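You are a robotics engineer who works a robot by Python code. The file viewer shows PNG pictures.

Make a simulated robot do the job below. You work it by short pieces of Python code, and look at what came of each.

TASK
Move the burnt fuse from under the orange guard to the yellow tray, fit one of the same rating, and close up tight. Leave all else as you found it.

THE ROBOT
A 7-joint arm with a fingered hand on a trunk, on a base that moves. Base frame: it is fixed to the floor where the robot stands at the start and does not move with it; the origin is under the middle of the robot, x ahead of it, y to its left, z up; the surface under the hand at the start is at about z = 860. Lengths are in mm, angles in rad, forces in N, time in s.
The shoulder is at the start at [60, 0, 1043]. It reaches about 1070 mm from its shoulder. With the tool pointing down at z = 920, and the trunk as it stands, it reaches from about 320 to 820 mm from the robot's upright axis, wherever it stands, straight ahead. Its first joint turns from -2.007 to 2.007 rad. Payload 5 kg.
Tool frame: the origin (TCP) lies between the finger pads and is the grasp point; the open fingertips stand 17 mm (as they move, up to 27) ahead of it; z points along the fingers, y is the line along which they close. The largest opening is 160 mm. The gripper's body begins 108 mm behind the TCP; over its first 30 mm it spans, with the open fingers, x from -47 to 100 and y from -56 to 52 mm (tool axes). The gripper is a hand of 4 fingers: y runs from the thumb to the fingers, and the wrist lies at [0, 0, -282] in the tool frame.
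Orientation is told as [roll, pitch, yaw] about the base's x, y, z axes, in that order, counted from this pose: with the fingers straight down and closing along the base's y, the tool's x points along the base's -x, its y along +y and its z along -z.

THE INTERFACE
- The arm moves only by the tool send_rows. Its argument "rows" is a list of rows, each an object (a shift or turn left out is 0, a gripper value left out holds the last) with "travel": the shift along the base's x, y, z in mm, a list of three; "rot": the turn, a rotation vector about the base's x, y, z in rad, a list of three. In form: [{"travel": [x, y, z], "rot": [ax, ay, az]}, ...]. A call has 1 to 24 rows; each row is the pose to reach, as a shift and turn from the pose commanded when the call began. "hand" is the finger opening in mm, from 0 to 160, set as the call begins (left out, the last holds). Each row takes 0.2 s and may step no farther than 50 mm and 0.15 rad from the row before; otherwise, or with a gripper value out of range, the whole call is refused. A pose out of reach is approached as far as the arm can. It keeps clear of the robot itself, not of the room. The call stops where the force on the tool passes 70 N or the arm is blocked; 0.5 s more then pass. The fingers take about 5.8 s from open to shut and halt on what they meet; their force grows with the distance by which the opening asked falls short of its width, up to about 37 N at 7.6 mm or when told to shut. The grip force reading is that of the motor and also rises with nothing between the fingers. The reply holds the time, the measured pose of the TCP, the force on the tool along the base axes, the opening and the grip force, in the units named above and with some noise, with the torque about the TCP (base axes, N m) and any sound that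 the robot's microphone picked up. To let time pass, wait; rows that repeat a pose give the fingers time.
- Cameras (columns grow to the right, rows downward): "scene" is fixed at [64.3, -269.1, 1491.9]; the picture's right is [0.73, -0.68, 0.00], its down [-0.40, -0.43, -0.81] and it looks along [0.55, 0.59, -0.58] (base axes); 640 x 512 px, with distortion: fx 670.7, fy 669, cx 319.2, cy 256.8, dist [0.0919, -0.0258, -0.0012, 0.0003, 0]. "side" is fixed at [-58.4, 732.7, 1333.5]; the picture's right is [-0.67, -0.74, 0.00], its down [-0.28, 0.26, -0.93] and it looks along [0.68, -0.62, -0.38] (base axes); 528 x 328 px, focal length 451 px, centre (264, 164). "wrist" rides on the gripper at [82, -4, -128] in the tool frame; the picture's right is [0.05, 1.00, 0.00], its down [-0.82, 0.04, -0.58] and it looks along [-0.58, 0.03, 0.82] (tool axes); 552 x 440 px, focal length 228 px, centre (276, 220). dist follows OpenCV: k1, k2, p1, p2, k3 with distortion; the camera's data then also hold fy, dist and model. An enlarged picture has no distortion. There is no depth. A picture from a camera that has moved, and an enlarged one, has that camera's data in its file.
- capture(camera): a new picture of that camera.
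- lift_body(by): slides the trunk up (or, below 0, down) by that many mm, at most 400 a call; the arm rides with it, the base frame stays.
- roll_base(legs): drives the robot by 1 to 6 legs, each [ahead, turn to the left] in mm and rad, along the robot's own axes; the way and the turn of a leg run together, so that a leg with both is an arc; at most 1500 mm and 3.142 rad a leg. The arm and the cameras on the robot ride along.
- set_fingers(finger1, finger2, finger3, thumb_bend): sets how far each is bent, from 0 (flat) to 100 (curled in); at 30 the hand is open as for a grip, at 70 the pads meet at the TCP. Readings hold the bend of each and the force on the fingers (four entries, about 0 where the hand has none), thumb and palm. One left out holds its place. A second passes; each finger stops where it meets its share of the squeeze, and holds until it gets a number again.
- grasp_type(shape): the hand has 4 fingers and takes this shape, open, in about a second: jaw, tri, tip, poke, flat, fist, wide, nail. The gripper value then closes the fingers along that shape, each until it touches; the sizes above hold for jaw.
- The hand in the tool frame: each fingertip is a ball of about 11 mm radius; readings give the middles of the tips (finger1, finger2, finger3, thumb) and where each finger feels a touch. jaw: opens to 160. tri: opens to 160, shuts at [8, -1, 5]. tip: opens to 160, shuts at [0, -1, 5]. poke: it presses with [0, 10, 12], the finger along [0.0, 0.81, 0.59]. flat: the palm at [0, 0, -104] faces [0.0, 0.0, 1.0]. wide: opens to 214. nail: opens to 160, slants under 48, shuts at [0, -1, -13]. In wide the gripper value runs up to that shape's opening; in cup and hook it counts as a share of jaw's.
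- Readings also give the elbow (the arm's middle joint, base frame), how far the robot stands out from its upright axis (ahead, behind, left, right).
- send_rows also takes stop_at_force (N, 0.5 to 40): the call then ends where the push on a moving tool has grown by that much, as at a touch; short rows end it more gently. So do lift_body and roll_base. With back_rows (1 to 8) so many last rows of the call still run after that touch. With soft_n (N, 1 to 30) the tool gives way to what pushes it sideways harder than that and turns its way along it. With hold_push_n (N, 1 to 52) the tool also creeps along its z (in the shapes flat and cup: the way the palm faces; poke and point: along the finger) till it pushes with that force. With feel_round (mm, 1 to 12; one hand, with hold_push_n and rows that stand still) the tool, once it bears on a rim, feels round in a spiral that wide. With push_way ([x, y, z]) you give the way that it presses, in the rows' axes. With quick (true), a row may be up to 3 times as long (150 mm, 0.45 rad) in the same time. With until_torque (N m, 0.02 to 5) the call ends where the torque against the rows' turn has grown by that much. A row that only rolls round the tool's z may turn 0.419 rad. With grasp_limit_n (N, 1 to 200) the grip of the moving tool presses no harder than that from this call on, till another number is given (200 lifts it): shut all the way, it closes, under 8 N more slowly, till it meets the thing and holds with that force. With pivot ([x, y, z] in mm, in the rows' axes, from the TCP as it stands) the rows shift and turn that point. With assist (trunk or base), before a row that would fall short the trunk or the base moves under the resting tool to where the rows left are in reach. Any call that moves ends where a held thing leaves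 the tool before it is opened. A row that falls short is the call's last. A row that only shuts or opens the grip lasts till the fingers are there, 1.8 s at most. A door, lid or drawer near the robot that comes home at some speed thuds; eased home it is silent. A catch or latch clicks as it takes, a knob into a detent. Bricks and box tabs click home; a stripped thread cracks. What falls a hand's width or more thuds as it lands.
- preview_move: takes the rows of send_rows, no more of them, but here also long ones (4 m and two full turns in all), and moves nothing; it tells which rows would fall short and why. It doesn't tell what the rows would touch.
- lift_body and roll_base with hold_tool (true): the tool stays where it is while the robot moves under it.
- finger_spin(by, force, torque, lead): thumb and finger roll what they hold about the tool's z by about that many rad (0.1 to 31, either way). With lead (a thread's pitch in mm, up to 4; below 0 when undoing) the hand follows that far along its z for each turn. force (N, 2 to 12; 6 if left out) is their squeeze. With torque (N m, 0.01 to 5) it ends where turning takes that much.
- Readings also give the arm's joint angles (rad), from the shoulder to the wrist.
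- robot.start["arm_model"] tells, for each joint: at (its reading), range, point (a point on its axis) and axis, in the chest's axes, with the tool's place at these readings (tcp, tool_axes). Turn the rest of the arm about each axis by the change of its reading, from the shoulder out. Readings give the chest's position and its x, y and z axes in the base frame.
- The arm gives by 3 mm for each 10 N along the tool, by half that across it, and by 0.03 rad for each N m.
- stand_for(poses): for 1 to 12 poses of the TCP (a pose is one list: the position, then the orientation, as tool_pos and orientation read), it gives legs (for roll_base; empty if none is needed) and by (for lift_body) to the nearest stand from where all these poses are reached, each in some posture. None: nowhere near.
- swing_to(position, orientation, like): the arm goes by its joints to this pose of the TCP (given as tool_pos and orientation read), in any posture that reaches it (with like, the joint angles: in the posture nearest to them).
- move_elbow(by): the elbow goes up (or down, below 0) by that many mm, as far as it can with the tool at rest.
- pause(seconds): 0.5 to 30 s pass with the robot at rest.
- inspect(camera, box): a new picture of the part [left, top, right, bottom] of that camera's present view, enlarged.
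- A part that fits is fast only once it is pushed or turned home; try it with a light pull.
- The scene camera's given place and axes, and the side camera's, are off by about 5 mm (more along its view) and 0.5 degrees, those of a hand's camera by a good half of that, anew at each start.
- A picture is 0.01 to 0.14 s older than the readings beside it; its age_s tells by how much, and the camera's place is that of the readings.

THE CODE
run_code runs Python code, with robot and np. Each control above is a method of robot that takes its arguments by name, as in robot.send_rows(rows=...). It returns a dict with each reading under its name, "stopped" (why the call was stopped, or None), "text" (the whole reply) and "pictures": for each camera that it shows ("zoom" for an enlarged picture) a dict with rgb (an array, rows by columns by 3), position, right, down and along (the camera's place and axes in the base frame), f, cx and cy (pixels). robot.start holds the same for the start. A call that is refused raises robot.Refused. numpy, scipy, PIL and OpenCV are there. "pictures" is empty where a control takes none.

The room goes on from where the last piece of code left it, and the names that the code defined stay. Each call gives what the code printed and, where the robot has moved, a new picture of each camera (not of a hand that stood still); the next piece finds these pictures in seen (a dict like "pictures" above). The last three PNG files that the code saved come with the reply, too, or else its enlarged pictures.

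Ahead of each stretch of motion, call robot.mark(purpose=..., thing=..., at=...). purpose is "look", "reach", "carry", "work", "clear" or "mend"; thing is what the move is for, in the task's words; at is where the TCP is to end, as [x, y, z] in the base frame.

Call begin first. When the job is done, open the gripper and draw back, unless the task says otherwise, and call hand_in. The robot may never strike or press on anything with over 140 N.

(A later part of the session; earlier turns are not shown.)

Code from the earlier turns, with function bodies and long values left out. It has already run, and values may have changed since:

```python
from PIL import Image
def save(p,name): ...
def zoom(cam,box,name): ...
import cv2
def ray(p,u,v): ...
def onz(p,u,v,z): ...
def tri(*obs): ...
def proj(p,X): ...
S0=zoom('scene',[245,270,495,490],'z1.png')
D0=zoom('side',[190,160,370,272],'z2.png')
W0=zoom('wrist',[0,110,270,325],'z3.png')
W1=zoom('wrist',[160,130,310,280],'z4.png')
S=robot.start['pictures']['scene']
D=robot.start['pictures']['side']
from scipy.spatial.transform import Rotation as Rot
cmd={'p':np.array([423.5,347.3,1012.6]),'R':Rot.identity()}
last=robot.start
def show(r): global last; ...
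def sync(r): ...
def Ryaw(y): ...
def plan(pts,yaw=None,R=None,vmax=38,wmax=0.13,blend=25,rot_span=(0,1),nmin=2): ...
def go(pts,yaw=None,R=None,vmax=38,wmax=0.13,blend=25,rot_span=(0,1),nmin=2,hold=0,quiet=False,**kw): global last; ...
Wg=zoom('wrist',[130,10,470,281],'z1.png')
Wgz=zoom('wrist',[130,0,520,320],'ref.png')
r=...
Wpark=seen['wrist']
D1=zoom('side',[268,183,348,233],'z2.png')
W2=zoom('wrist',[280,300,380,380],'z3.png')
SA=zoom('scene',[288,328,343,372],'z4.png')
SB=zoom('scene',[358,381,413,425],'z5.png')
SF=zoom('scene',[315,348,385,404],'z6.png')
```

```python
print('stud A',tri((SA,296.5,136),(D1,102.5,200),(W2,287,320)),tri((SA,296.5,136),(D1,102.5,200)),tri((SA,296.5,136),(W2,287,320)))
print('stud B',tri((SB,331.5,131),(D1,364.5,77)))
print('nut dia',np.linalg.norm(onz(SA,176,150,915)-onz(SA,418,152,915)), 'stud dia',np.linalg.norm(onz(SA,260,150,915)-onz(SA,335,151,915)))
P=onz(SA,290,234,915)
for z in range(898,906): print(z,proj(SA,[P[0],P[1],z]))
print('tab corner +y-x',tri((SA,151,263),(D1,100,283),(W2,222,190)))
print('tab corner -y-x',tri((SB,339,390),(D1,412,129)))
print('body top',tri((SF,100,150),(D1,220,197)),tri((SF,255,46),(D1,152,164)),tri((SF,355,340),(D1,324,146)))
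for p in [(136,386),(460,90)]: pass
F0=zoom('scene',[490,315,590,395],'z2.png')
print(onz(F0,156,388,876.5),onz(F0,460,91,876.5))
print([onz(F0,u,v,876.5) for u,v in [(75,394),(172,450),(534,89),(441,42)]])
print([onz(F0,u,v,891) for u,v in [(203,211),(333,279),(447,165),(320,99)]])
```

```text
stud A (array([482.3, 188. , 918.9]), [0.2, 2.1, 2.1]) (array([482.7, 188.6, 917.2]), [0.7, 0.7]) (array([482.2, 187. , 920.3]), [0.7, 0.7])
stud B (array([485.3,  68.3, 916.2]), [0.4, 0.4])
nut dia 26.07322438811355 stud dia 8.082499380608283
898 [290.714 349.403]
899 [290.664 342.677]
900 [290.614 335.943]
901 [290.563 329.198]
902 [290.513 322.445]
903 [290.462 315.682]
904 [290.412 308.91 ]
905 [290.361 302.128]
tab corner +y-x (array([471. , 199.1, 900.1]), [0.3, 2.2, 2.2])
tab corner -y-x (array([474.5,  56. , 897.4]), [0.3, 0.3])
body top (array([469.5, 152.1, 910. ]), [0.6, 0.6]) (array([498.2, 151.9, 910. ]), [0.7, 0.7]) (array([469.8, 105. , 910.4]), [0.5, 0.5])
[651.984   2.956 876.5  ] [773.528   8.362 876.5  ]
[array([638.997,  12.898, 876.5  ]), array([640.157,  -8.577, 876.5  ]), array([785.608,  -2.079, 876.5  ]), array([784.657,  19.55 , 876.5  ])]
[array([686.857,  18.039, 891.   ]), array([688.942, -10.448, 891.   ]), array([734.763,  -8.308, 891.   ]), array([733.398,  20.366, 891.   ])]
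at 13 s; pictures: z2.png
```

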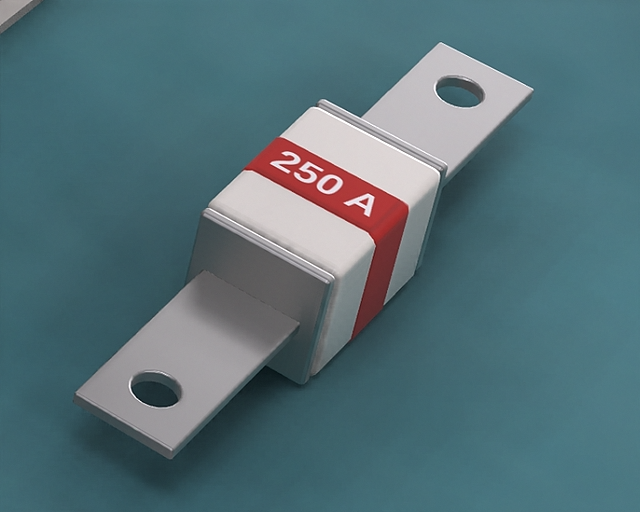

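```python
cmd['p']=np.array([412,355,905.2])
robot.mark(purpose='clear',thing='orange guard',at=[412,355,970])
r=robot.send_rows(rows=[{'travel':[0,0,0]}],hand=96); print(r['stopped'],r['tool_pos'],r['width'])
r=go([[412,355,970]],vmax=30,quiet=True)
robot.mark(purpose='reach',thing='first nut of the burnt fuse',at=[482,188,915])
r=robot.grasp_type(shape='tip'); print(r['stopped'],r['fingertips'],r['tool_pos'])
r=go([[482,187,970],[482,187,945]],vmax=24,hand=46,blend=20)
```

```text
None [411.2, 356.1, 904.7] 94.4
3 rows None [412.9, 355.0, 969.5] [-0.002, 0.002, -1.558] [0.1, -0.4, 0.7] 94.4
None [[30.0, 119.9, -10.8], [-0.4, 91.0, 5.9], [-29.7, 119.5, -9.7], [-0.1, -92.3, 5.2]] [412.8, 355.0, 969.1]
12 rows
stopped: None
t: 19.0
tool_pos: [481.5, 186.5, 944.9]
orientation: [-0.004, 0.001, -1.558]
contact_force: [-0.3, -0.4, 0.5]
ft_torque: [0.0, 0.0, -0.05]
width: 46.3
grip_force: 0.0
shape: tip
bend: [2.0, 59.0, 5.0, 58.0]
finger forces: [0.0, 0.0, 0.1, 0.1, 0.0, 0.0]
fingertips: [[29.7, 123.7, -15.2], [-0.4, 33.2, 6.1], [-29.8, 119.9, -9.7], [-0.5, -36.0, 4.0]]
joint angles: [-0.272, 0.199, 0.159, 1.972, -0.346, 1.145, 0.12]
elbow: [170.7, 36.8, 1415.5]
joints allow a turn about the tool's z of: [2.967, -3.665]
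trunk travel left (down, up): [-652.0, 338.0]
robot x, y, heading: [0.2, 1.3, 0.001]
stands out: [621.0, 302.0, 345.0, 345.0]
chest position: [0.8, -0.0, 1043.0]
chest axes: [[1.0, 0.0, -0.0001], [0.0, 1.0, -0.0002], [0.0001, 0.0002, 1.0]]
at 19 s; pictures: scene, wrist, side
```

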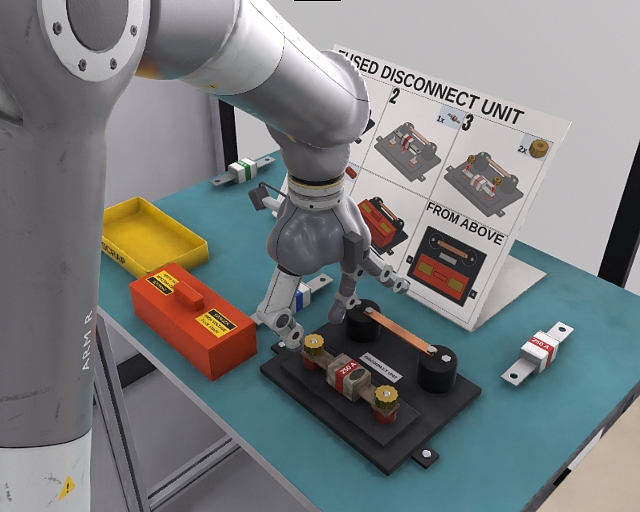

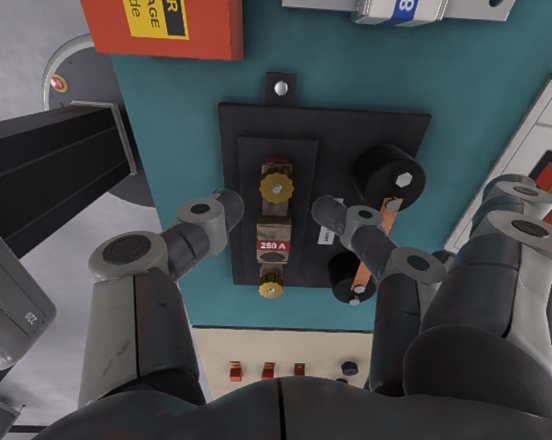

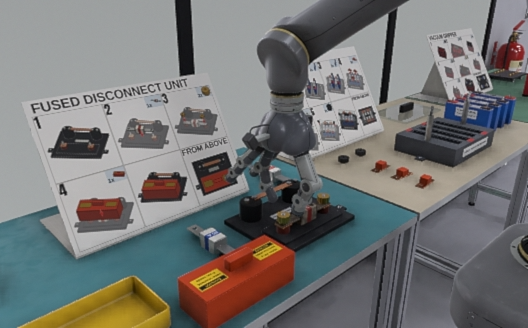

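```python
WA=zoom('wrist',[231,152,323,226],'z1.png')
WB=zoom('wrist',[226,235,318,309],'z2.png')
SH=zoom('scene',[255,270,395,382],'z3.png')
RA=last
print(WA['position'],WA['f'])
```

```text
[ 477.   268.7 1070.9] 1357.7
at 19 s; pictures: z1.png, z2.png, z3.png
```

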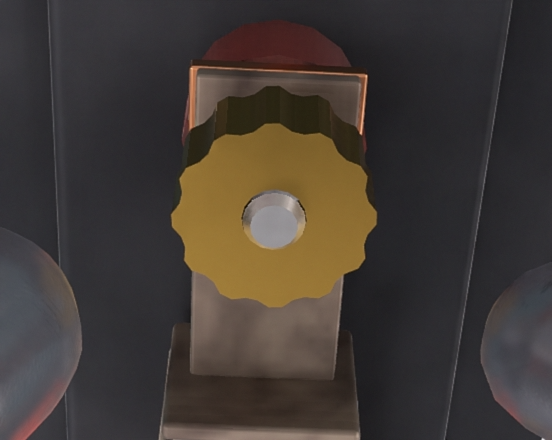

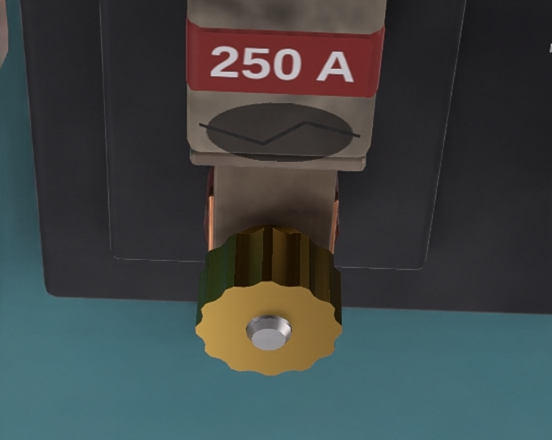

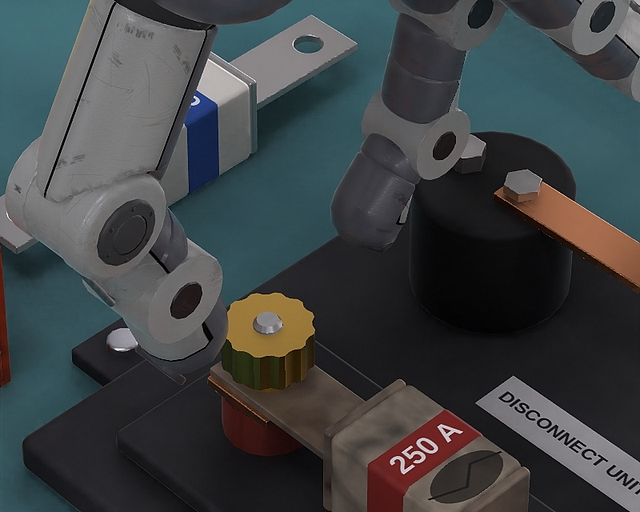

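```python
def toolR(r):
    return Rot.from_euler('xyz',r['orientation']).as_matrix()@np.diag([-1,1,-1])
def t2b(r,q): return np.array(r['tool_pos'])+toolR(r)@np.array(q,float)
def b2t(r,X): return toolR(r).T@(np.array(X,float)-np.array(r['tool_pos']))
def sph(img,p,C,rad,col=(0,255,0)):
    d=C-p['position'];L=np.linalg.norm(d);d/=L
    a=np.cross(d,[0.3,0.2,1]);a/=np.linalg.norm(a);b=np.cross(d,a)
    for t in np.linspace(0,2*np.pi,60):
        u=proj(p,C+rad*(np.cos(t)*a+np.sin(t)*b)); cv2.circle(img,(int(round(u[0])),int(round(u[1]))),1,col,-1)
WT=zoom('wrist',[205,150,355,270],'z0.png')
for p,n in ((WT,'z1.png'),(zoom('scene',[270,290,360,362],'z0.png'),'z2.png'),(zoom('side',[258,172,328,216],'z0.png'),'z3.png')):
    img=np.ascontiguousarray(p['rgb']).astype(np.uint8).copy()
    for q in ([0,33.6,6],[0,-35.8,4]): sph(img,p,t2b(RA,q),11)
    Image.fromarray(img).save(n)
print(onz(WA,274,225,917.5),onz(WB,268.5,338,917.5),onz(W2,287,320,917.5))
print(tri((WA,274,225),(W2,287,320)),tri((WA,274,225),(SA,296.5,136)),tri((WB,268.5,338),(SB,331.5,131)))
```

```text
[482.169 188.094 917.5  ] [483.98   66.916 917.5  ] [484.84  179.924 917.5  ]
(array([481.9, 190.5, 922.1]), [0.2, 0.2]) (array([482.4, 188.3, 918.3]), [0.3, 0.3]) (array([484.2,  67.5, 918.1]), [0.2, 0.2])
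at 19 s; pictures: z1.png, z2.png, z3.png
```

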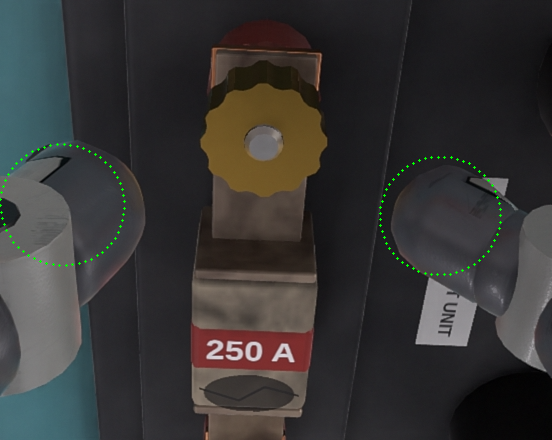

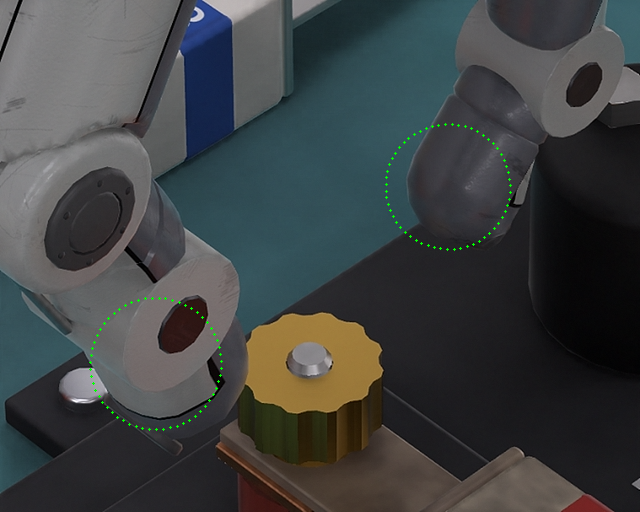

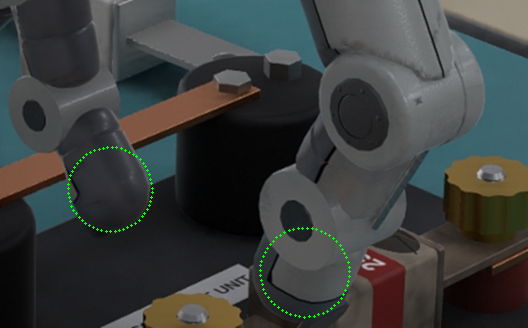

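```python
Ca=zoom('wrist',[200,30,310,118],'z1.png')
Cb=zoom('wrist',[310,160,420,248],'z2.png')
Cc=zoom('side',[225,170,365,257],'z3.png')
r=robot.capture(camera='wrist'); print(r.keys()); print(r['text'])
for i in range(4):
    r=robot.capture(camera='wrist'); p=r['pictures']['wrist']; print(p['position'],p['along'],r.get('tool_pos'))
```

```text
dict_keys(['stopped', 'text', 'taken', 'pictures'])
taken
[ 477.   268.7 1070.9] [ 0.035 -0.577 -0.816] None
[ 477.   268.7 1070.9] [ 0.035 -0.577 -0.816] None
[ 477.   268.7 1070.9] [ 0.035 -0.577 -0.816] None
[ 477.   268.7 1070.9] [ 0.035 -0.577 -0.816] None
at 19 s; pictures: z1.png, z2.png, z3.png
```

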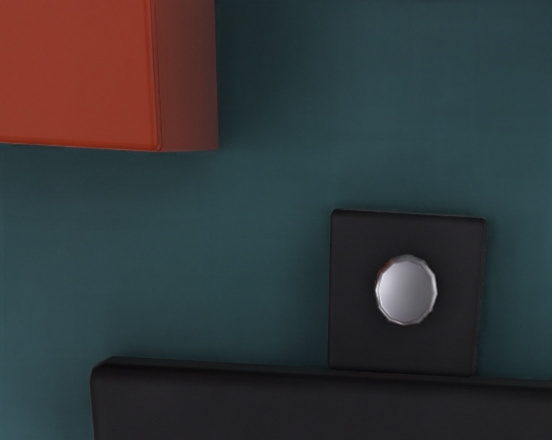

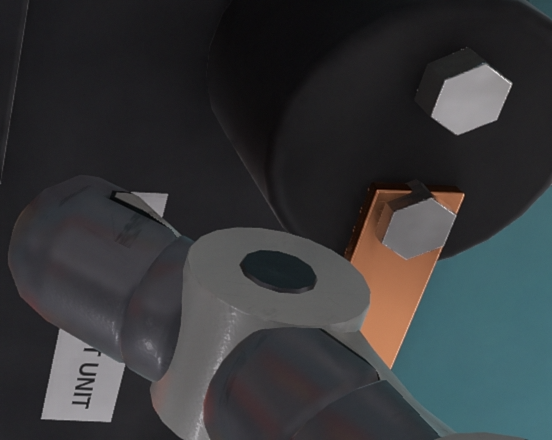

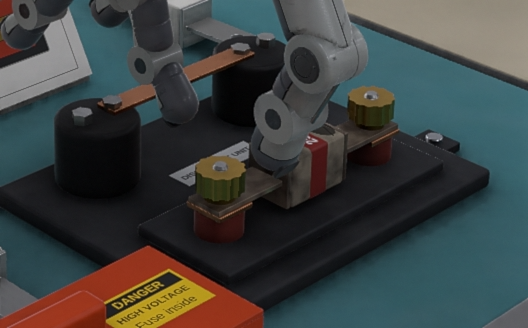

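```python
Cd=zoom('scene',[120,255,300,399],'z4.png')
Ce=zoom('scene',[335,290,465,394],'z5.png')
Cf=zoom('side',[170,225,320,318],'z6.png')
```

```text
at 19 s; pictures: z4.png, z5.png, z6.png
```

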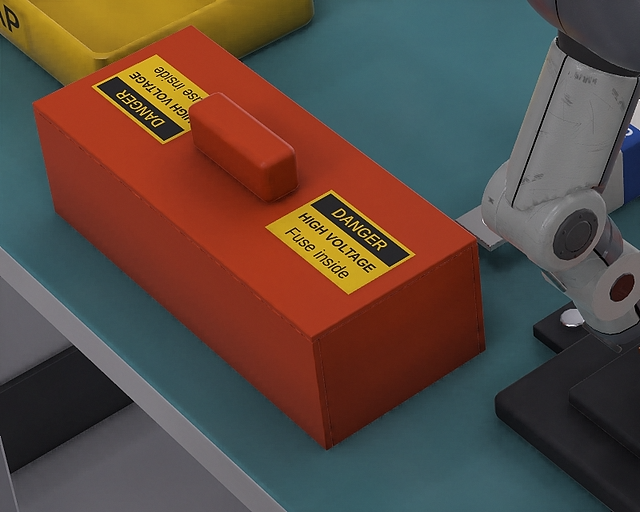

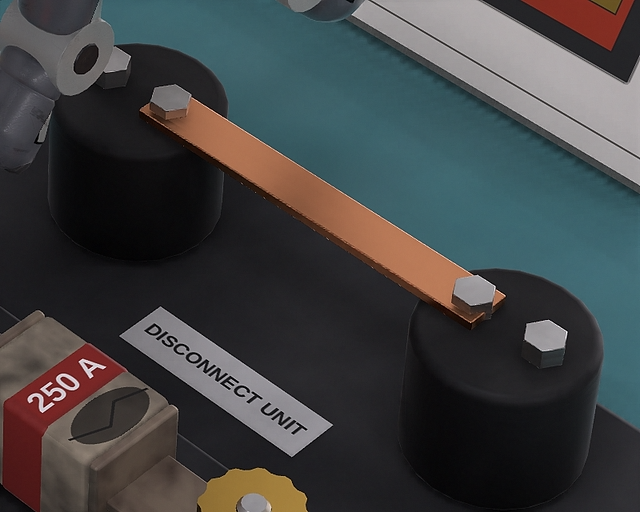

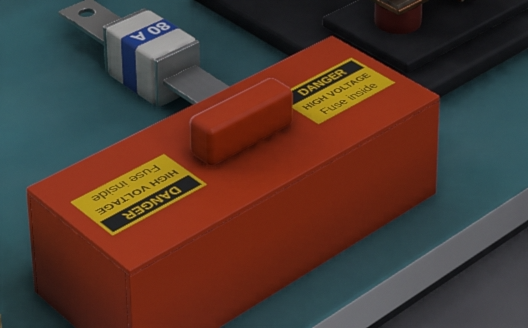

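```python
from scipy.optimize import least_squares
OBS={
'g1':[(S0,98,154),(D0,281,179),(W0,306,135),(Wg,138.5,46),(Wgz,91,31.5)],
'g2':[(S0,199,91),(D0,201,139),(W0,341,254),(Wg,349,59),(Wgz,355,48)],
'g3':[(S0,459,266),(D0,381,62),(W0,20,244),(Wg,286,419),(Wgz,262,429)],
'g4':[(S0,358,349),(D0,460,95),(Wg,168,415),(Wgz,140,425)],
'gb1':[(S0,101,231),(D0,281,256),(W0,347,96)],
'gb4':[(S0,351,427),(D0,455,163),(W0,32,85)],
'h80n':[(S0,63,108),(D0,127,273),(W1,305.5,189.5)],
'h80f':[(SH,307,44),(W1,315,382.5),(Cf,87,12.5)],
'bolt1':[(S0,290.5,74),(Cc,82,112),(W1,75,384),(Wg,468.5,124),(Wgz,488,126.5),(Cb,474,98)],
'bolt2':[(Ce,170,96.5),(Cc,111.5,100),(Wg,447.5,181.5),(Wgz,456,192),(Cb,420,228)],
'bolt3':[(Ce,473.5,289),(Cc,240,46)],
'bolt4':[(Ce,545,333.5),(Cc,265,36),(W0,116,303)],
'scr':[(SH,122,338.5),(D0,204,256),(W1,180,159),(Ca,406,290)],
'scr2':[(S0,451,426),(D1,474,151.5)],
'A':[(SA,296.5,136),(D1,102.5,200),(W2,287,320),(WA,274,225)],
'B':[(SB,331.5,131),(D1,364.5,77),(WB,268.5,338)],
'lab1':[(Ce,161,307),(Wg,355.5,201),(Cb,168,194)],
'lab2':[(Ce,293,458),(Wg,310,294),(Cb,41,419),(W2,385,301)],
'lab3':[(Ce,333,425),(Wg,334.5,295),(Cb,111,422)],
'lab4':[(Ce,120,336),(Wg,327.5,200),(W2,445,178),(Cc,168,175)],
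'p1':[(Cd,33,104),(Cf,131,272),(Wpark,193,24)],
'p2':[(Cd,192,26),(Cf,27,187),(Wpark,383,35)],
'p3':[(Cd,477,239),(Cf,332,36),(Wpark,317,311),(Ca,159,151)],
'p4':[(Cd,314,338),(Cf,440,96),(Wpark,227,309)],
}
def camkind(p):
    if np.linalg.norm(p['position']-S['position'])<1: return 0
    if np.linalg.norm(p['position']-D['position'])<1: return 1
    return 2
def adj(p,c):
    M=np.stack([p['right'],p['down'],p['along']],1)
    M2=M@Rot.from_rotvec(c[3:6]).as_matrix()
    q=dict(p);q['position']=p['position']+M@c[:3];q['right'],q['down'],q['along']=M2.T
    return q
FIX=[]  # (picture,u,v,X,sigma_mm)
def bundle():
    names=list(OBS);views=sorted({tuple(p['position']) for o in OBS.values() for p,_,_ in o if camkind(p)==2})
    X0=np.array([tri(*OBS[n])[0] for n in names]);nv=len(views)
    def res(x):
        C=x[:18].reshape(3,6);V=x[18:18+6*nv].reshape(nv,6);X=x[18+6*nv:].reshape(-1,3);out=[]
        for n,Xi in zip(names,X):
            for p,u,v in OBS[n]:
                k=camkind(p);c=C[k]+(V[views.index(tuple(p['position']))] if k==2 else 0)
                out+=list((proj(adj(p,c),Xi)-[u,v])/(1.0+p['f']/6000))
        for p,u,v,Xi,s in FIX:
            out+=list((proj(adj(p,C[camkind(p)]),Xi)-[u,v])/p['f']*np.linalg.norm(Xi-p['position'])/s)
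        out+=list((C[:2]/[3,3,6,.005,.005,.005]).ravel())+list(C[2]/[1.8,1.8,3,.003,.003,.003])
        out+=list((V/[.3,.3,.3,.001,.001,.001]).ravel())
        return np.array(out)
    s=least_squares(res,np.r_[np.zeros(18+6*nv),X0.ravel()],loss='soft_l1',x_scale='jac')
    C=s.x[:18].reshape(3,6);X=dict(zip(names,s.x[18+6*nv:].reshape(-1,3)))
    print('rms',np.sqrt(np.mean(s.fun**2)),'max',np.abs(s.fun).max());print(C[:,:3],C[:,3:]*1000)
    return C,X
CC,XX=bundle()
for n in XX: print(n,XX[n])
def cal(p): return adj(p,CC[camkind(p)])
for p,n in ((WT,'z1.png'),(zoom('scene',[270,290,360,362],'z0.png'),'z2.png'),(zoom('side',[258,172,328,216],'z0.png'),'z3.png')):
    img=np.ascontiguousarray(p['rgb']).astype(np.uint8).copy()
    for q in ([0,33.6,6],[0,-35.8,4]): sph(img,cal(p),t2b(RA,q),11)
    Image.fromarray(img).save(n)
```

```text
rms 1.3225122386294654 max 16.495473777430846
[[-1.391  0.254  9.06 ]
 [-2.309 -2.754 -1.379]
 [-2.057 -1.412 -0.905]] [[ 0.713 -3.266 -0.731]
 [-1.755  1.725 -2.   ]
 [ 5.034  1.739  0.245]]
g1 [443.393 221.208 929.638]
g2 [516.509 222.427 929.832]
g3 [519.581  41.702 929.344]
g4 [446.185  40.461 929.096]
gb1 [442.989 220.697 874.424]
gb4 [446.259  40.642 873.767]
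h80n [487.721 309.5   879.205]
h80f [607.326 311.323 878.867]
bolt1 [571.756 205.936 920.079]
bolt2 [571.986 184.018 920.006]
bolt3 [573.656  82.208 920.15 ]
bolt4 [574.375  60.546 919.829]
scr [479.547 253.052 870.855]
scr2 [483.668  10.122 870.633]
A [480.344 191.38  919.755]
B [482.321  71.937 919.313]
lab1 [548.662 162.332 874.172]
lab2 [533.773 102.184 873.97 ]
lab3 [549.661 102.669 874.208]
lab4 [532.792 162.078 874.35 ]
p1 [373.046 448.158 916.834]
p2 [446.581 449.651 917.62 ]
p3 [450.147 268.522 917.237]
p4 [376.557 266.7   917.323]
at 19 s; pictures: z1.png, z2.png, z3.png
```

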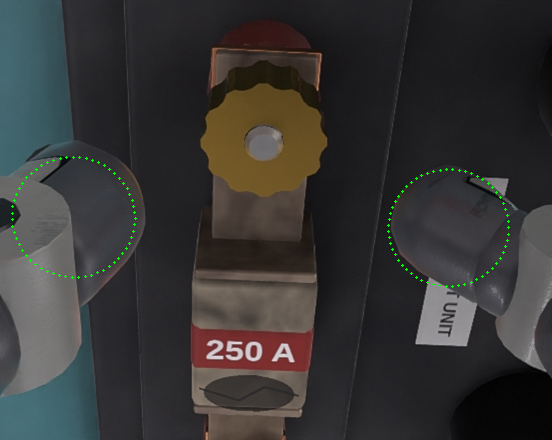

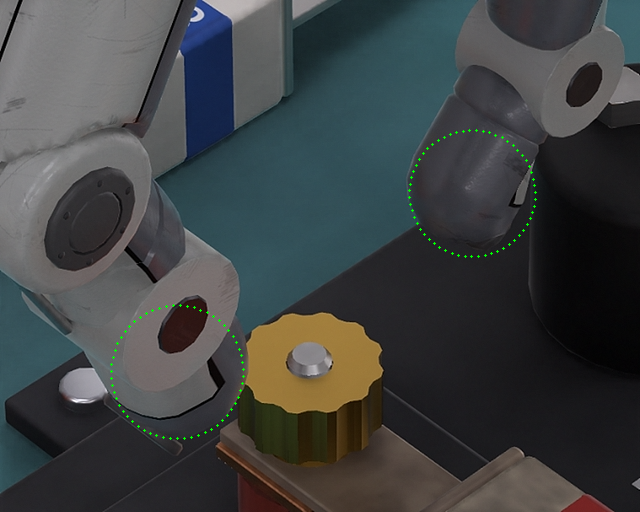

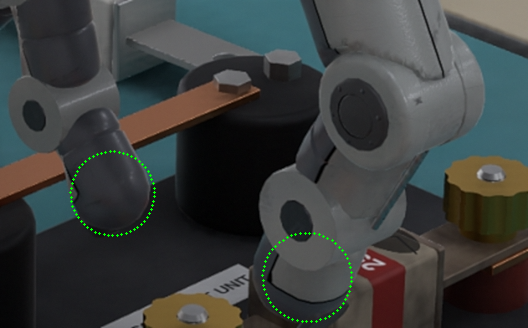

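```python
for n in OBS:
    e=[np.round(proj(cal(p),XX[n])-[u,v],0) for p,u,v in OBS[n]]
    if np.abs(e).max()>3: print(n,e)
Zs=zoom('scene',[270,290,360,362],'z0.png');Zd=zoom('side',[258,172,328,216],'z0.png')
FIX=[(WT,450,222,t2b(RA,[0,33.6,6]),0.7),(WT,79,207,t2b(RA,[0,-35.8,4]),0.7),(Zs,473,190,t2b(RA,[0,33.6,6]),0.7),(Zd,112,191,t2b(RA,[0,33.6,6]),0.7)]
for n in list(OBS):
    OBS[n]=[(p,u,v) for p,u,v in OBS[n] if np.abs(proj(cal(p),XX[n])-[u,v]).max()<9]
    if len(OBS[n])<2: del OBS[n]
CC,XX=bundle()
for n in XX: print(n,XX[n])
```

```text
bolt1 [array([0., 1.]), array([-0., -0.]), array([-0., -0.]), array([0., 0.]), array([-1., -2.]), array([4., 3.])]
bolt2 [array([-1.,  0.]), array([ 0., -0.]), array([0., 1.]), array([-1., -1.]), array([4., 3.])]
B [array([-0., -0.]), array([0., 1.]), array([1., 4.])]
lab4 [array([-0., -0.]), array([0., 1.]), array([-0., -2.]), array([21., 11.])]
rms 0.495613326431896 max 2.1598174566067723
[[-1.616  0.251  8.755]
 [-1.815 -2.666 -0.965]
 [-2.402 -0.813 -0.861]] [[ 0.483 -2.973 -0.183]
 [-1.609  1.653 -1.369]
 [ 6.351  1.51   0.676]]
g1 [443.101 220.943 929.863]
g2 [516.244 222.129 929.929]
g3 [519.243  41.459 929.375]
g4 [445.824  40.26  929.154]
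gb1 [442.765 220.423 874.529]
gb4 [445.93   40.414 873.852]
h80n [487.528 309.167 879.352]
h80f [607.033 310.929 878.969]
bolt1 [571.488 205.608 920.179]
bolt2 [571.702 183.679 920.085]
bolt3 [573.348  81.931 920.144]
bolt4 [574.074  60.279 919.8  ]
scr [479.272 252.82  870.984]
scr2 [483.404   9.936 870.613]
A [480.025 191.089 919.832]
B [481.982  71.716 919.329]
lab1 [548.365 162.049 874.19 ]
lab2 [533.421 101.914 873.933]
lab3 [549.326 102.398 874.198]
lab4 [532.384 161.728 874.305]
p1 [372.793 447.816 917.053]
p2 [446.382 449.283 917.795]
p3 [449.853 268.259 917.37 ]
p4 [376.297 266.484 917.45 ]
at 19 s; pictures: z0.png
```

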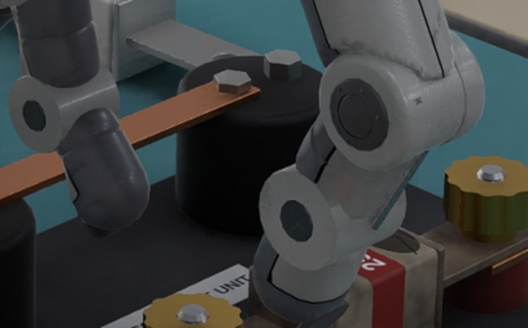

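```python
robot.mark(purpose='reach',thing='first nut of the burnt fuse',at=[481,191,916.5])
r=go([[481.2,191.2,935],[481.2,191.0,916.8]],vmax=12,blend=5,hand=40,quiet=True)
r=robot.send_rows(rows=[{'travel':[0,0,0]}],hand=0,grasp_limit_n=8); show(r)
Wn=zoom('wrist',[231,180,323,254],'z1.png')
Sn=zoom('scene',[278,315,348,371],'z2.png')
```

```text
4 rows None [482.0, 191.3, 916.4] [-0.004, 0.001, -1.558] [0.2, 0.4, 0.2] 39.3
stopped: None
t: 21.8
tool_pos: [481.7, 191.4, 916.8]
orientation: [-0.004, 0.001, -1.558]
contact_force: [-2.8, 1.7, 0.2]
mean force: [-0.49, 0.36, 0.08]
ft_torque: [0.03, 0.0, 0.03]
width: 20.9
grip_force: 7.8
shape: tip
bend: [12.0, 65.0, 13.0, 65.0]
finger forces: [0.0, 5.9, 0.1, 0.0, 8.1, 0.0]
fingertips: [[30.4, 112.6, -4.1], [-0.2, 20.2, 5.8], [-30.3, 111.8, -3.7], [-0.1, -23.9, 4.2]]
touch: [-, [-2.4, 11.8, 5.4], -, [-3.2, -14.6, 3.6]]
joint angles: [-0.283, 0.241, 0.161, 2.0, -0.33, 1.061, 0.166]
elbow: [181.4, 43.9, 1410.5]
joints allow a turn about the tool's z of: [2.967, -3.316]
trunk travel left (down, up): [-652.0, 338.0]
robot x, y, heading: [0.2, 1.3, 0.001]
stands out: [607.0, 302.0, 345.0, 345.0]
chest position: [0.6, -0.0, 1043.0]
chest axes: [[1.0, 0.0001, 0.0001], [-0.0001, 1.0, -0.0002], [-0.0001, 0.0002, 1.0]]
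at 22 s; pictures: scene, wrist, side, z1.png, z2.png
```

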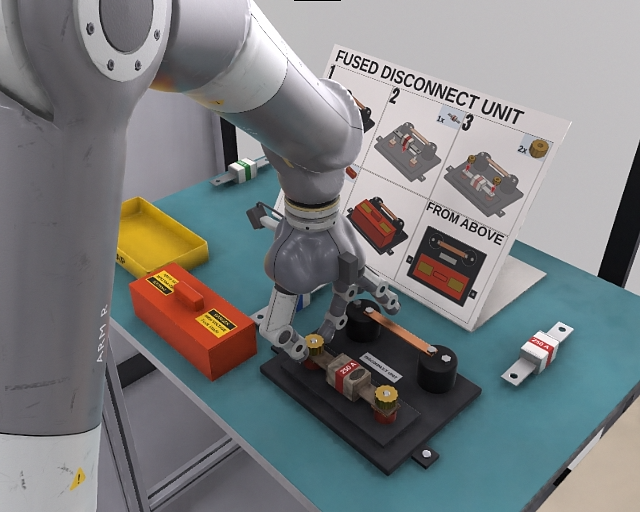

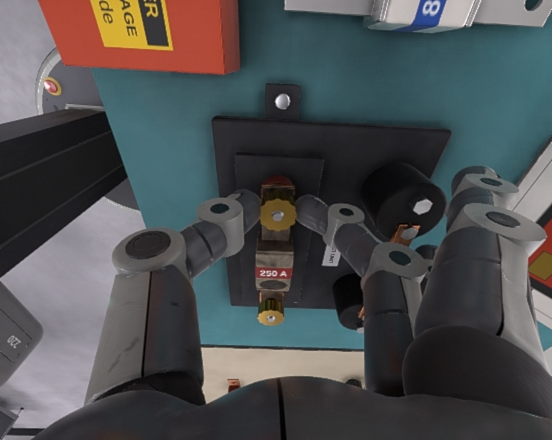

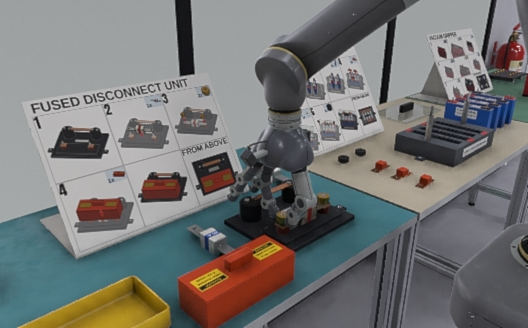

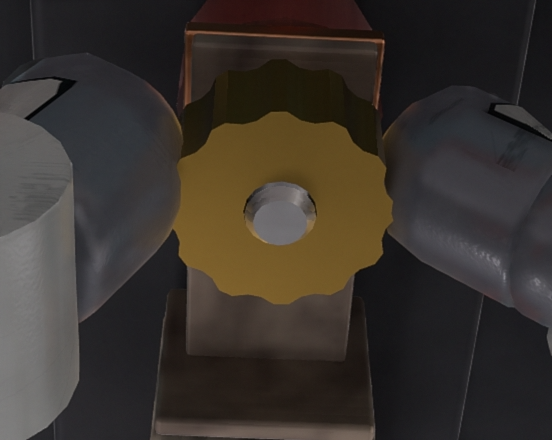

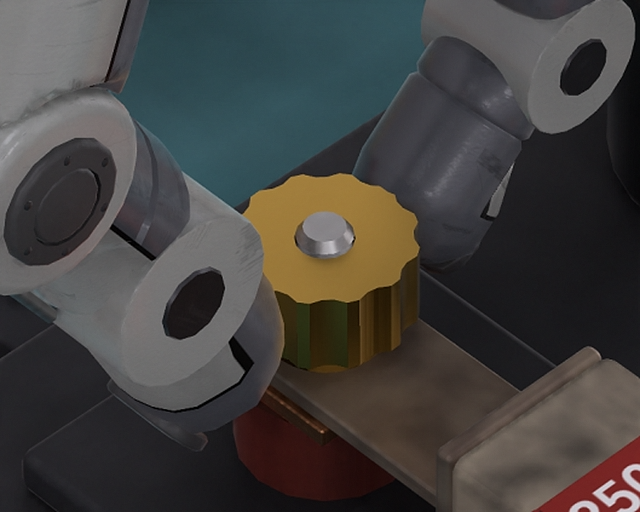

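```python
Rn=last
Dn=zoom('side',[258,185,308,216],'z0.png')
for p,n in ((Wn,'z1.png'),(Sn,'z2.png'),(Dn,'z3.png')):
    img=np.ascontiguousarray(p['rgb']).astype(np.uint8).copy()
    for q in ([0,20.3,6],[0,-23.9,4]): sph(img,cal(p),t2b(Rn,q),11)
    for q in ([-2.4,11.8,5.6],[-3.2,-14.6,3.8],[0,11.8,5.6],[0,-14.6,3.8]): sph(img,cal(p),t2b(Rn,q),0.3,(255,0,0))
    sph(img,cal(p),XX['A'],0.3,(0,0,255))
    Image.fromarray(img).save(n)
print(tri((cal(Wn),280.5,222),(cal(SA),296.5,136),(cal(WA),274,225),(cal(D1),102.5,200)))
print(b2t(Rn,XX['A']))
```

```text
(array([480.3, 190.8, 920. ]), [1.5, 0.4, 0.8, 0.3])
[-0.287 -1.691 -3.025]
at 22 s; pictures: z1.png, z2.png, z3.png
```

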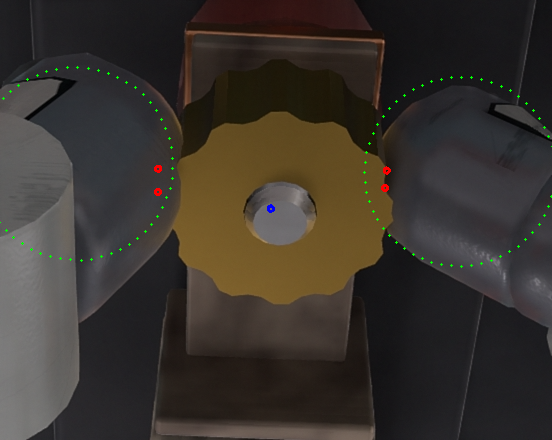

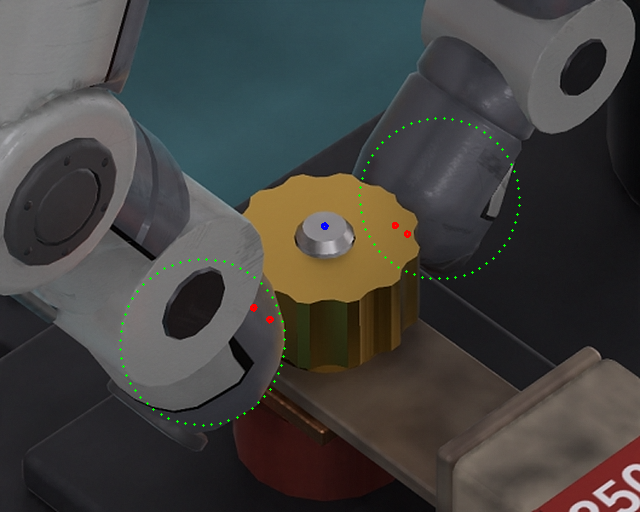

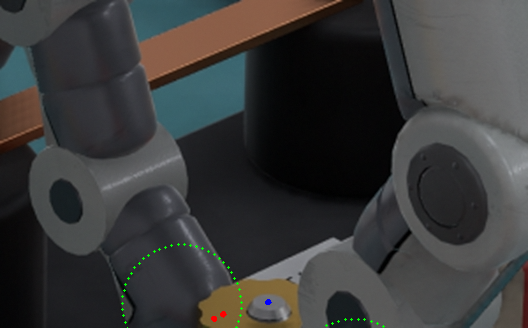

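```python
robot.mark(purpose='work',thing='first nut of the burnt fuse',at=[481,189,918])
r=go([[480.9,189.0,916.8]],nmin=1,hand=30,grasp_limit_n=200,quiet=True)
r=robot.finger_spin(by=-6.28,lead=-1.25,force=10); show(r)
Wn2=zoom('wrist',[231,180,323,254],'z1.png')
Sn2=zoom('scene',[278,315,348,371],'z2.png')
```

```text
1 rows None [482.4, 187.7, 916.0] [-0.002, 0.001, -1.558] [-0.7, 0.1, 0.3] 26.0
stopped: the grip shut on nothing
t: 45.0
tool_pos: [496.3, 199.2, 929.8]
orientation: [0.015, -0.012, 0.358]
contact_force: [0.4, -0.3, -0.2]
mean force: [0.27, 0.09, 0.17]
ft_torque: [-0.01, 0.0, 0.03]
width: 0.3
grip_force: 21.6
shape: tip
bend: [26.0, 71.0, 23.0, 70.0]
finger forces: [0.0, 0.0, 0.0, 0.0, 0.0, 0.0]
fingertips: [[30.2, 96.2, 4.5], [-0.5, 9.9, 5.8], [-29.7, 98.4, 2.8], [0.2, -8.5, 4.0]]
joint angles: [-0.045, 0.269, 0.428, 1.946, -0.419, 1.098, -1.695]
elbow: [198.4, 23.9, 1408.2]
trunk travel left (down, up): [-652.0, 338.0]
robot x, y, heading: [0.2, 1.3, 0.001]
stands out: [553.0, 302.0, 345.0, 345.0]
chest position: [0.8, -0.1, 1043.0]
chest axes: [[1.0, 0.0, -0.0001], [0.0, 1.0, -0.0001], [0.0001, 0.0001, 1.0]]
fingers rolled: -1.065
strokes: 3
stopped: the grip shut on nothing
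at 45 s; pictures: scene, wrist, side, z1.png, z2.png
```

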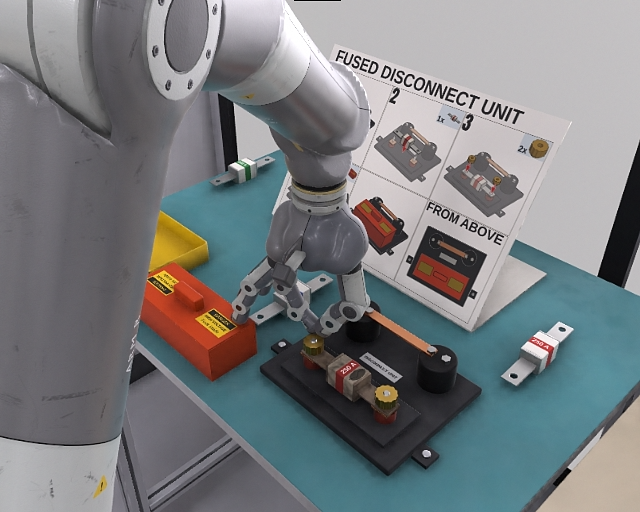

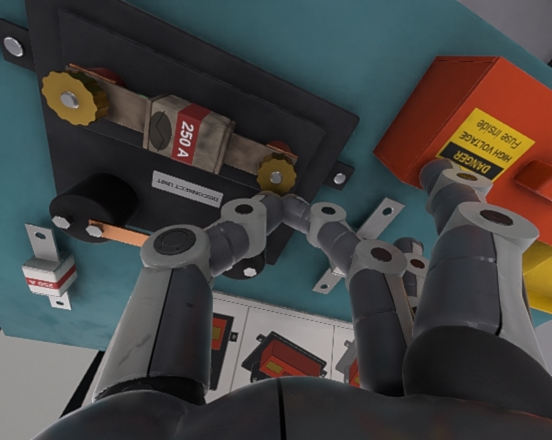

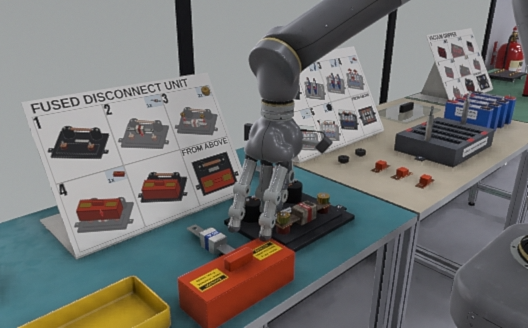

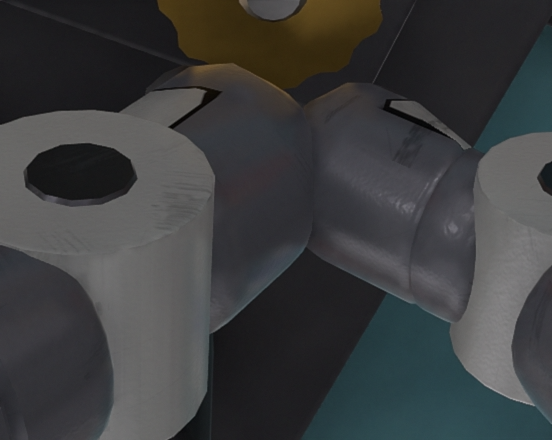

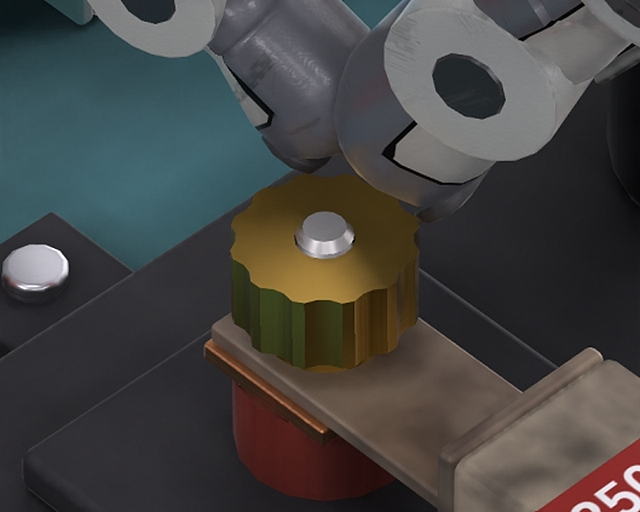

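```python
SA2=zoom('scene',[288,328,343,372],'z0.png')
Image.fromarray(np.hstack([SA['rgb'],SA2['rgb']]).astype(np.uint8)).save('z1.png')
Cd2=zoom('scene',[120,255,300,399],'z0.png')
Image.fromarray(np.hstack([Cd['rgb'],Cd2['rgb']]).astype(np.uint8)).save('z2.png')
Cf2=zoom('side',[170,225,320,318],'z0.png')
Dx=zoom('side',[200,130,360,250],'z0.png')
Image.fromarray(np.hstack([Cf['rgb'],Cf2['rgb'],Dx['rgb']]).astype(np.uint8)).save('z3.png')
import os; os.remove('z0.png')
```

```text
at 45 s; pictures: z1.png, z2.png, z3.png
```

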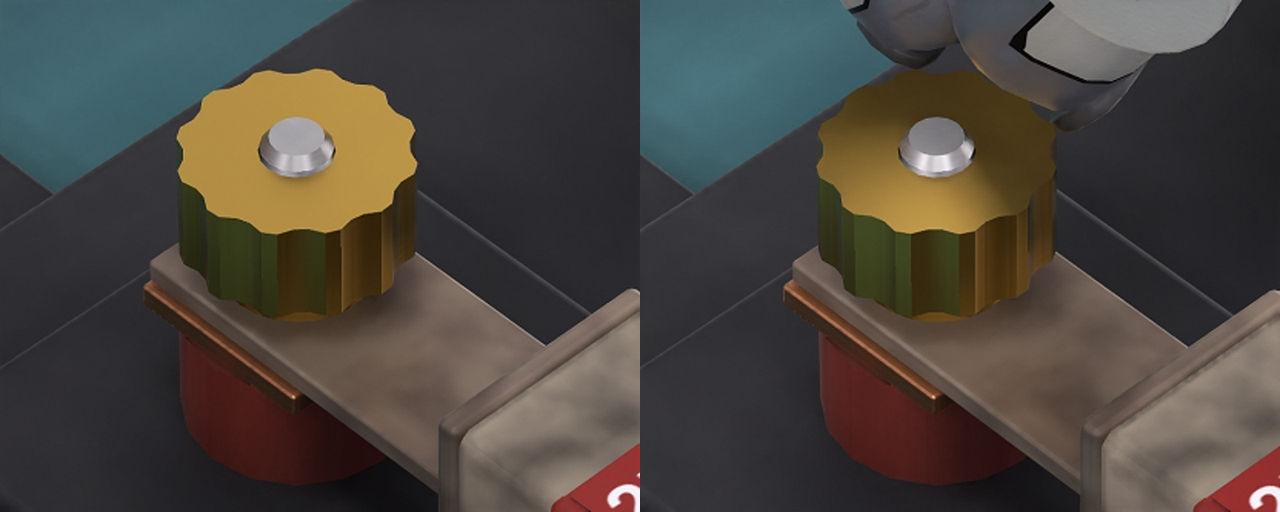

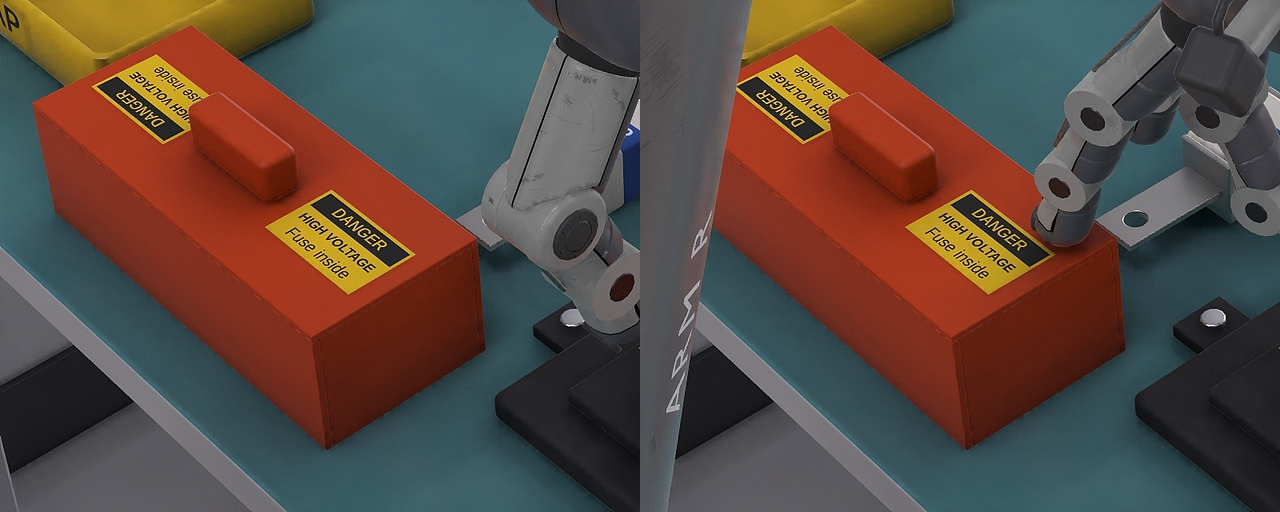

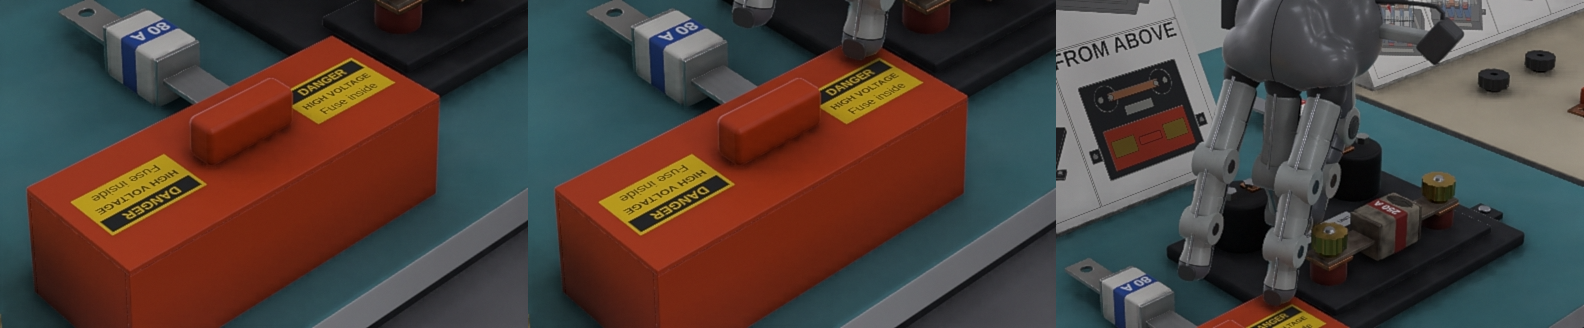

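```python
Rx=last
X1=zoom('wrist',[231,135,361,239],'z1.png')
X2=zoom('wrist',[0,20,150,140],'z2.png')
X3=zoom('wrist',[10,150,230,325],'z3.png')
for n in ['A','scr']: print(n,proj(cal(X1),XX[n]))
for n in ['B','scr2']: print(n,proj(cal(X2),XX[n]))
for n in ['bolt3','bolt4','lab1','lab2','lab3','lab4']: print(n,proj(cal(X3),XX[n]))
```

```text
A [198.976 185.413]
scr [464.338 185.938]
B [259.928 297.498]
scr2 [ 59.077 105.632]
bolt3 [213.997 205.411]
bolt4 [132.53  184.063]
lab1 [525.717 145.44 ]
lab2 [363.149  52.117]
lab3 [359.084  91.986]
lab4 [536.552 110.919]
at 45 s; pictures: z1.png, z2.png, z3.png
```

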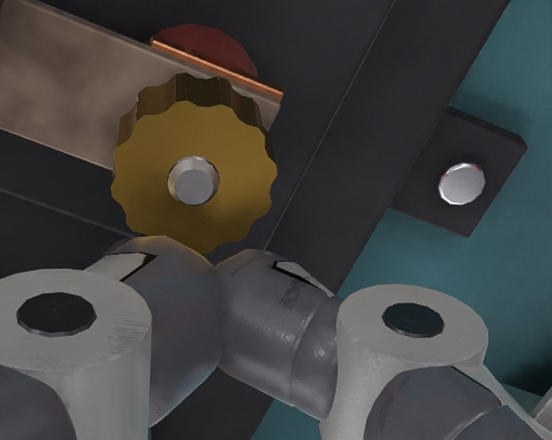

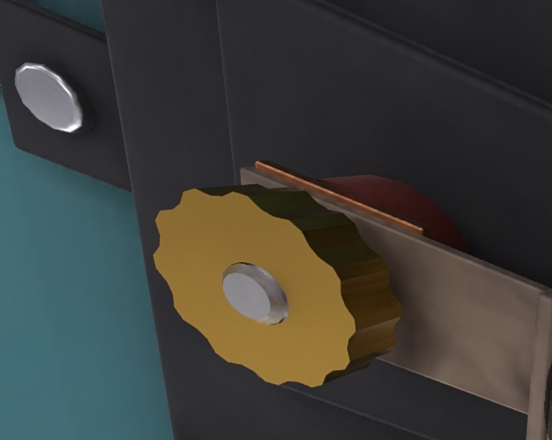

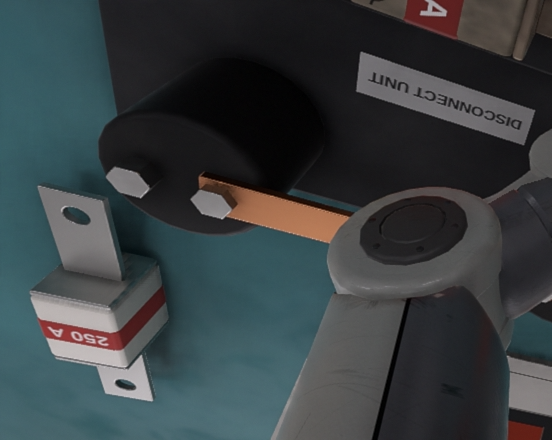

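```python
OBS['A']+=[(X1,193.5,186),(Wn,280.5,222)];OBS['scr']+=[(X1,462,185)]
OBS['B']+=[(X2,246,295)];OBS['scr2']+=[(X2,46,98)]
OBS['bolt3']+=[(X3,211,204)];OBS['bolt4']+=[(X3,127,182)]
OBS['lab1']+=[(X3,526,146)];OBS['lab2']+=[(X3,360,52)];OBS['lab3']+=[(X3,356,92)];OBS['lab4']+=[(X3,536,112)]
OBS['n250']=[(F0,156,388),(X3,76,215)];OBS['f250']=[(F0,460,91),(X3,125.5,385),(D0,189,18)]
CC,XX=bundle()
for n in ['A','B','n250','f250','bolt1','g1','g2','g3','g4','p1','p2','p3','p4']: print(n,XX[n])
for p,u,v in OBS['A']: print(onz(cal(p),u,v,XX['A'][2]))
cmd['p']=np.array(last['tool_pos']);cmd['R']=Rot.from_euler('xyz',last['orientation'])
def rowto(p,R): return {'travel':(np.array(p)-cmd['p']).tolist(),'rot':(R*cmd['R'].inv()).as_rotvec().tolist()}
tr=(np.array([480.5,190,918])-cmd['p']).tolist()
print(robot.preview_move(rows=[{'travel':tr,'rot':[0,0,-0.4*i]} for i in range(0,13)])['text'])
print(robot.preview_move(rows=[{'travel':tr,'rot':[0,0,0.3*i]} for i in range(0,6)])['text'])
```

```text
rms 0.6010778653750741 max 2.9639439392171476
[[ 0.728  0.681  8.971]
 [-3.614 -4.049 -1.587]
 [-1.934 -1.379 -0.68 ]] [[ 0.9   -4.997  1.356]
 [-2.707  3.792 -3.13 ]
 [ 3.099 -0.776  0.326]]
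A [480.282 190.546 919.993]
B [481.993  70.859 919.794]
n250 [646.688   7.601 878.675]
f250 [766.238  13.201 878.787]
bolt1 [571.584 205.144 920.274]
g1 [443.419 220.632 929.766]
g2 [516.437 221.728 930.016]
g3 [519.299  40.817 929.586]
g4 [445.903  39.62  929.352]
p1 [373.237 447.803 917.214]
p2 [446.597 449.192 917.946]
p3 [450.133 267.858 917.496]
p4 [376.591 266.062 917.667]
[480.201 190.554 919.993]
[480.323 190.389 919.993]
[480.187 189.544 919.993]
[479.885 191.502 919.993]
[480.303 190.43  919.993]
[481.389 189.537 919.993]
every row is in reach
fingertips at the last pose, as now bent (base frame): [[396.0, 135.0, 915.0], [472.0, 187.0, 912.0], [378.0, 192.0, 917.0], [489.0, 192.0, 913.0]]
every row is in reach
fingertips at the last pose, as now bent (base frame): [[397.0, 134.0, 915.0], [472.0, 187.0, 912.0], [378.0, 191.0, 917.0], [489.0, 192.0, 913.0]]
at 45 s; pictures: scene, wrist, side
```

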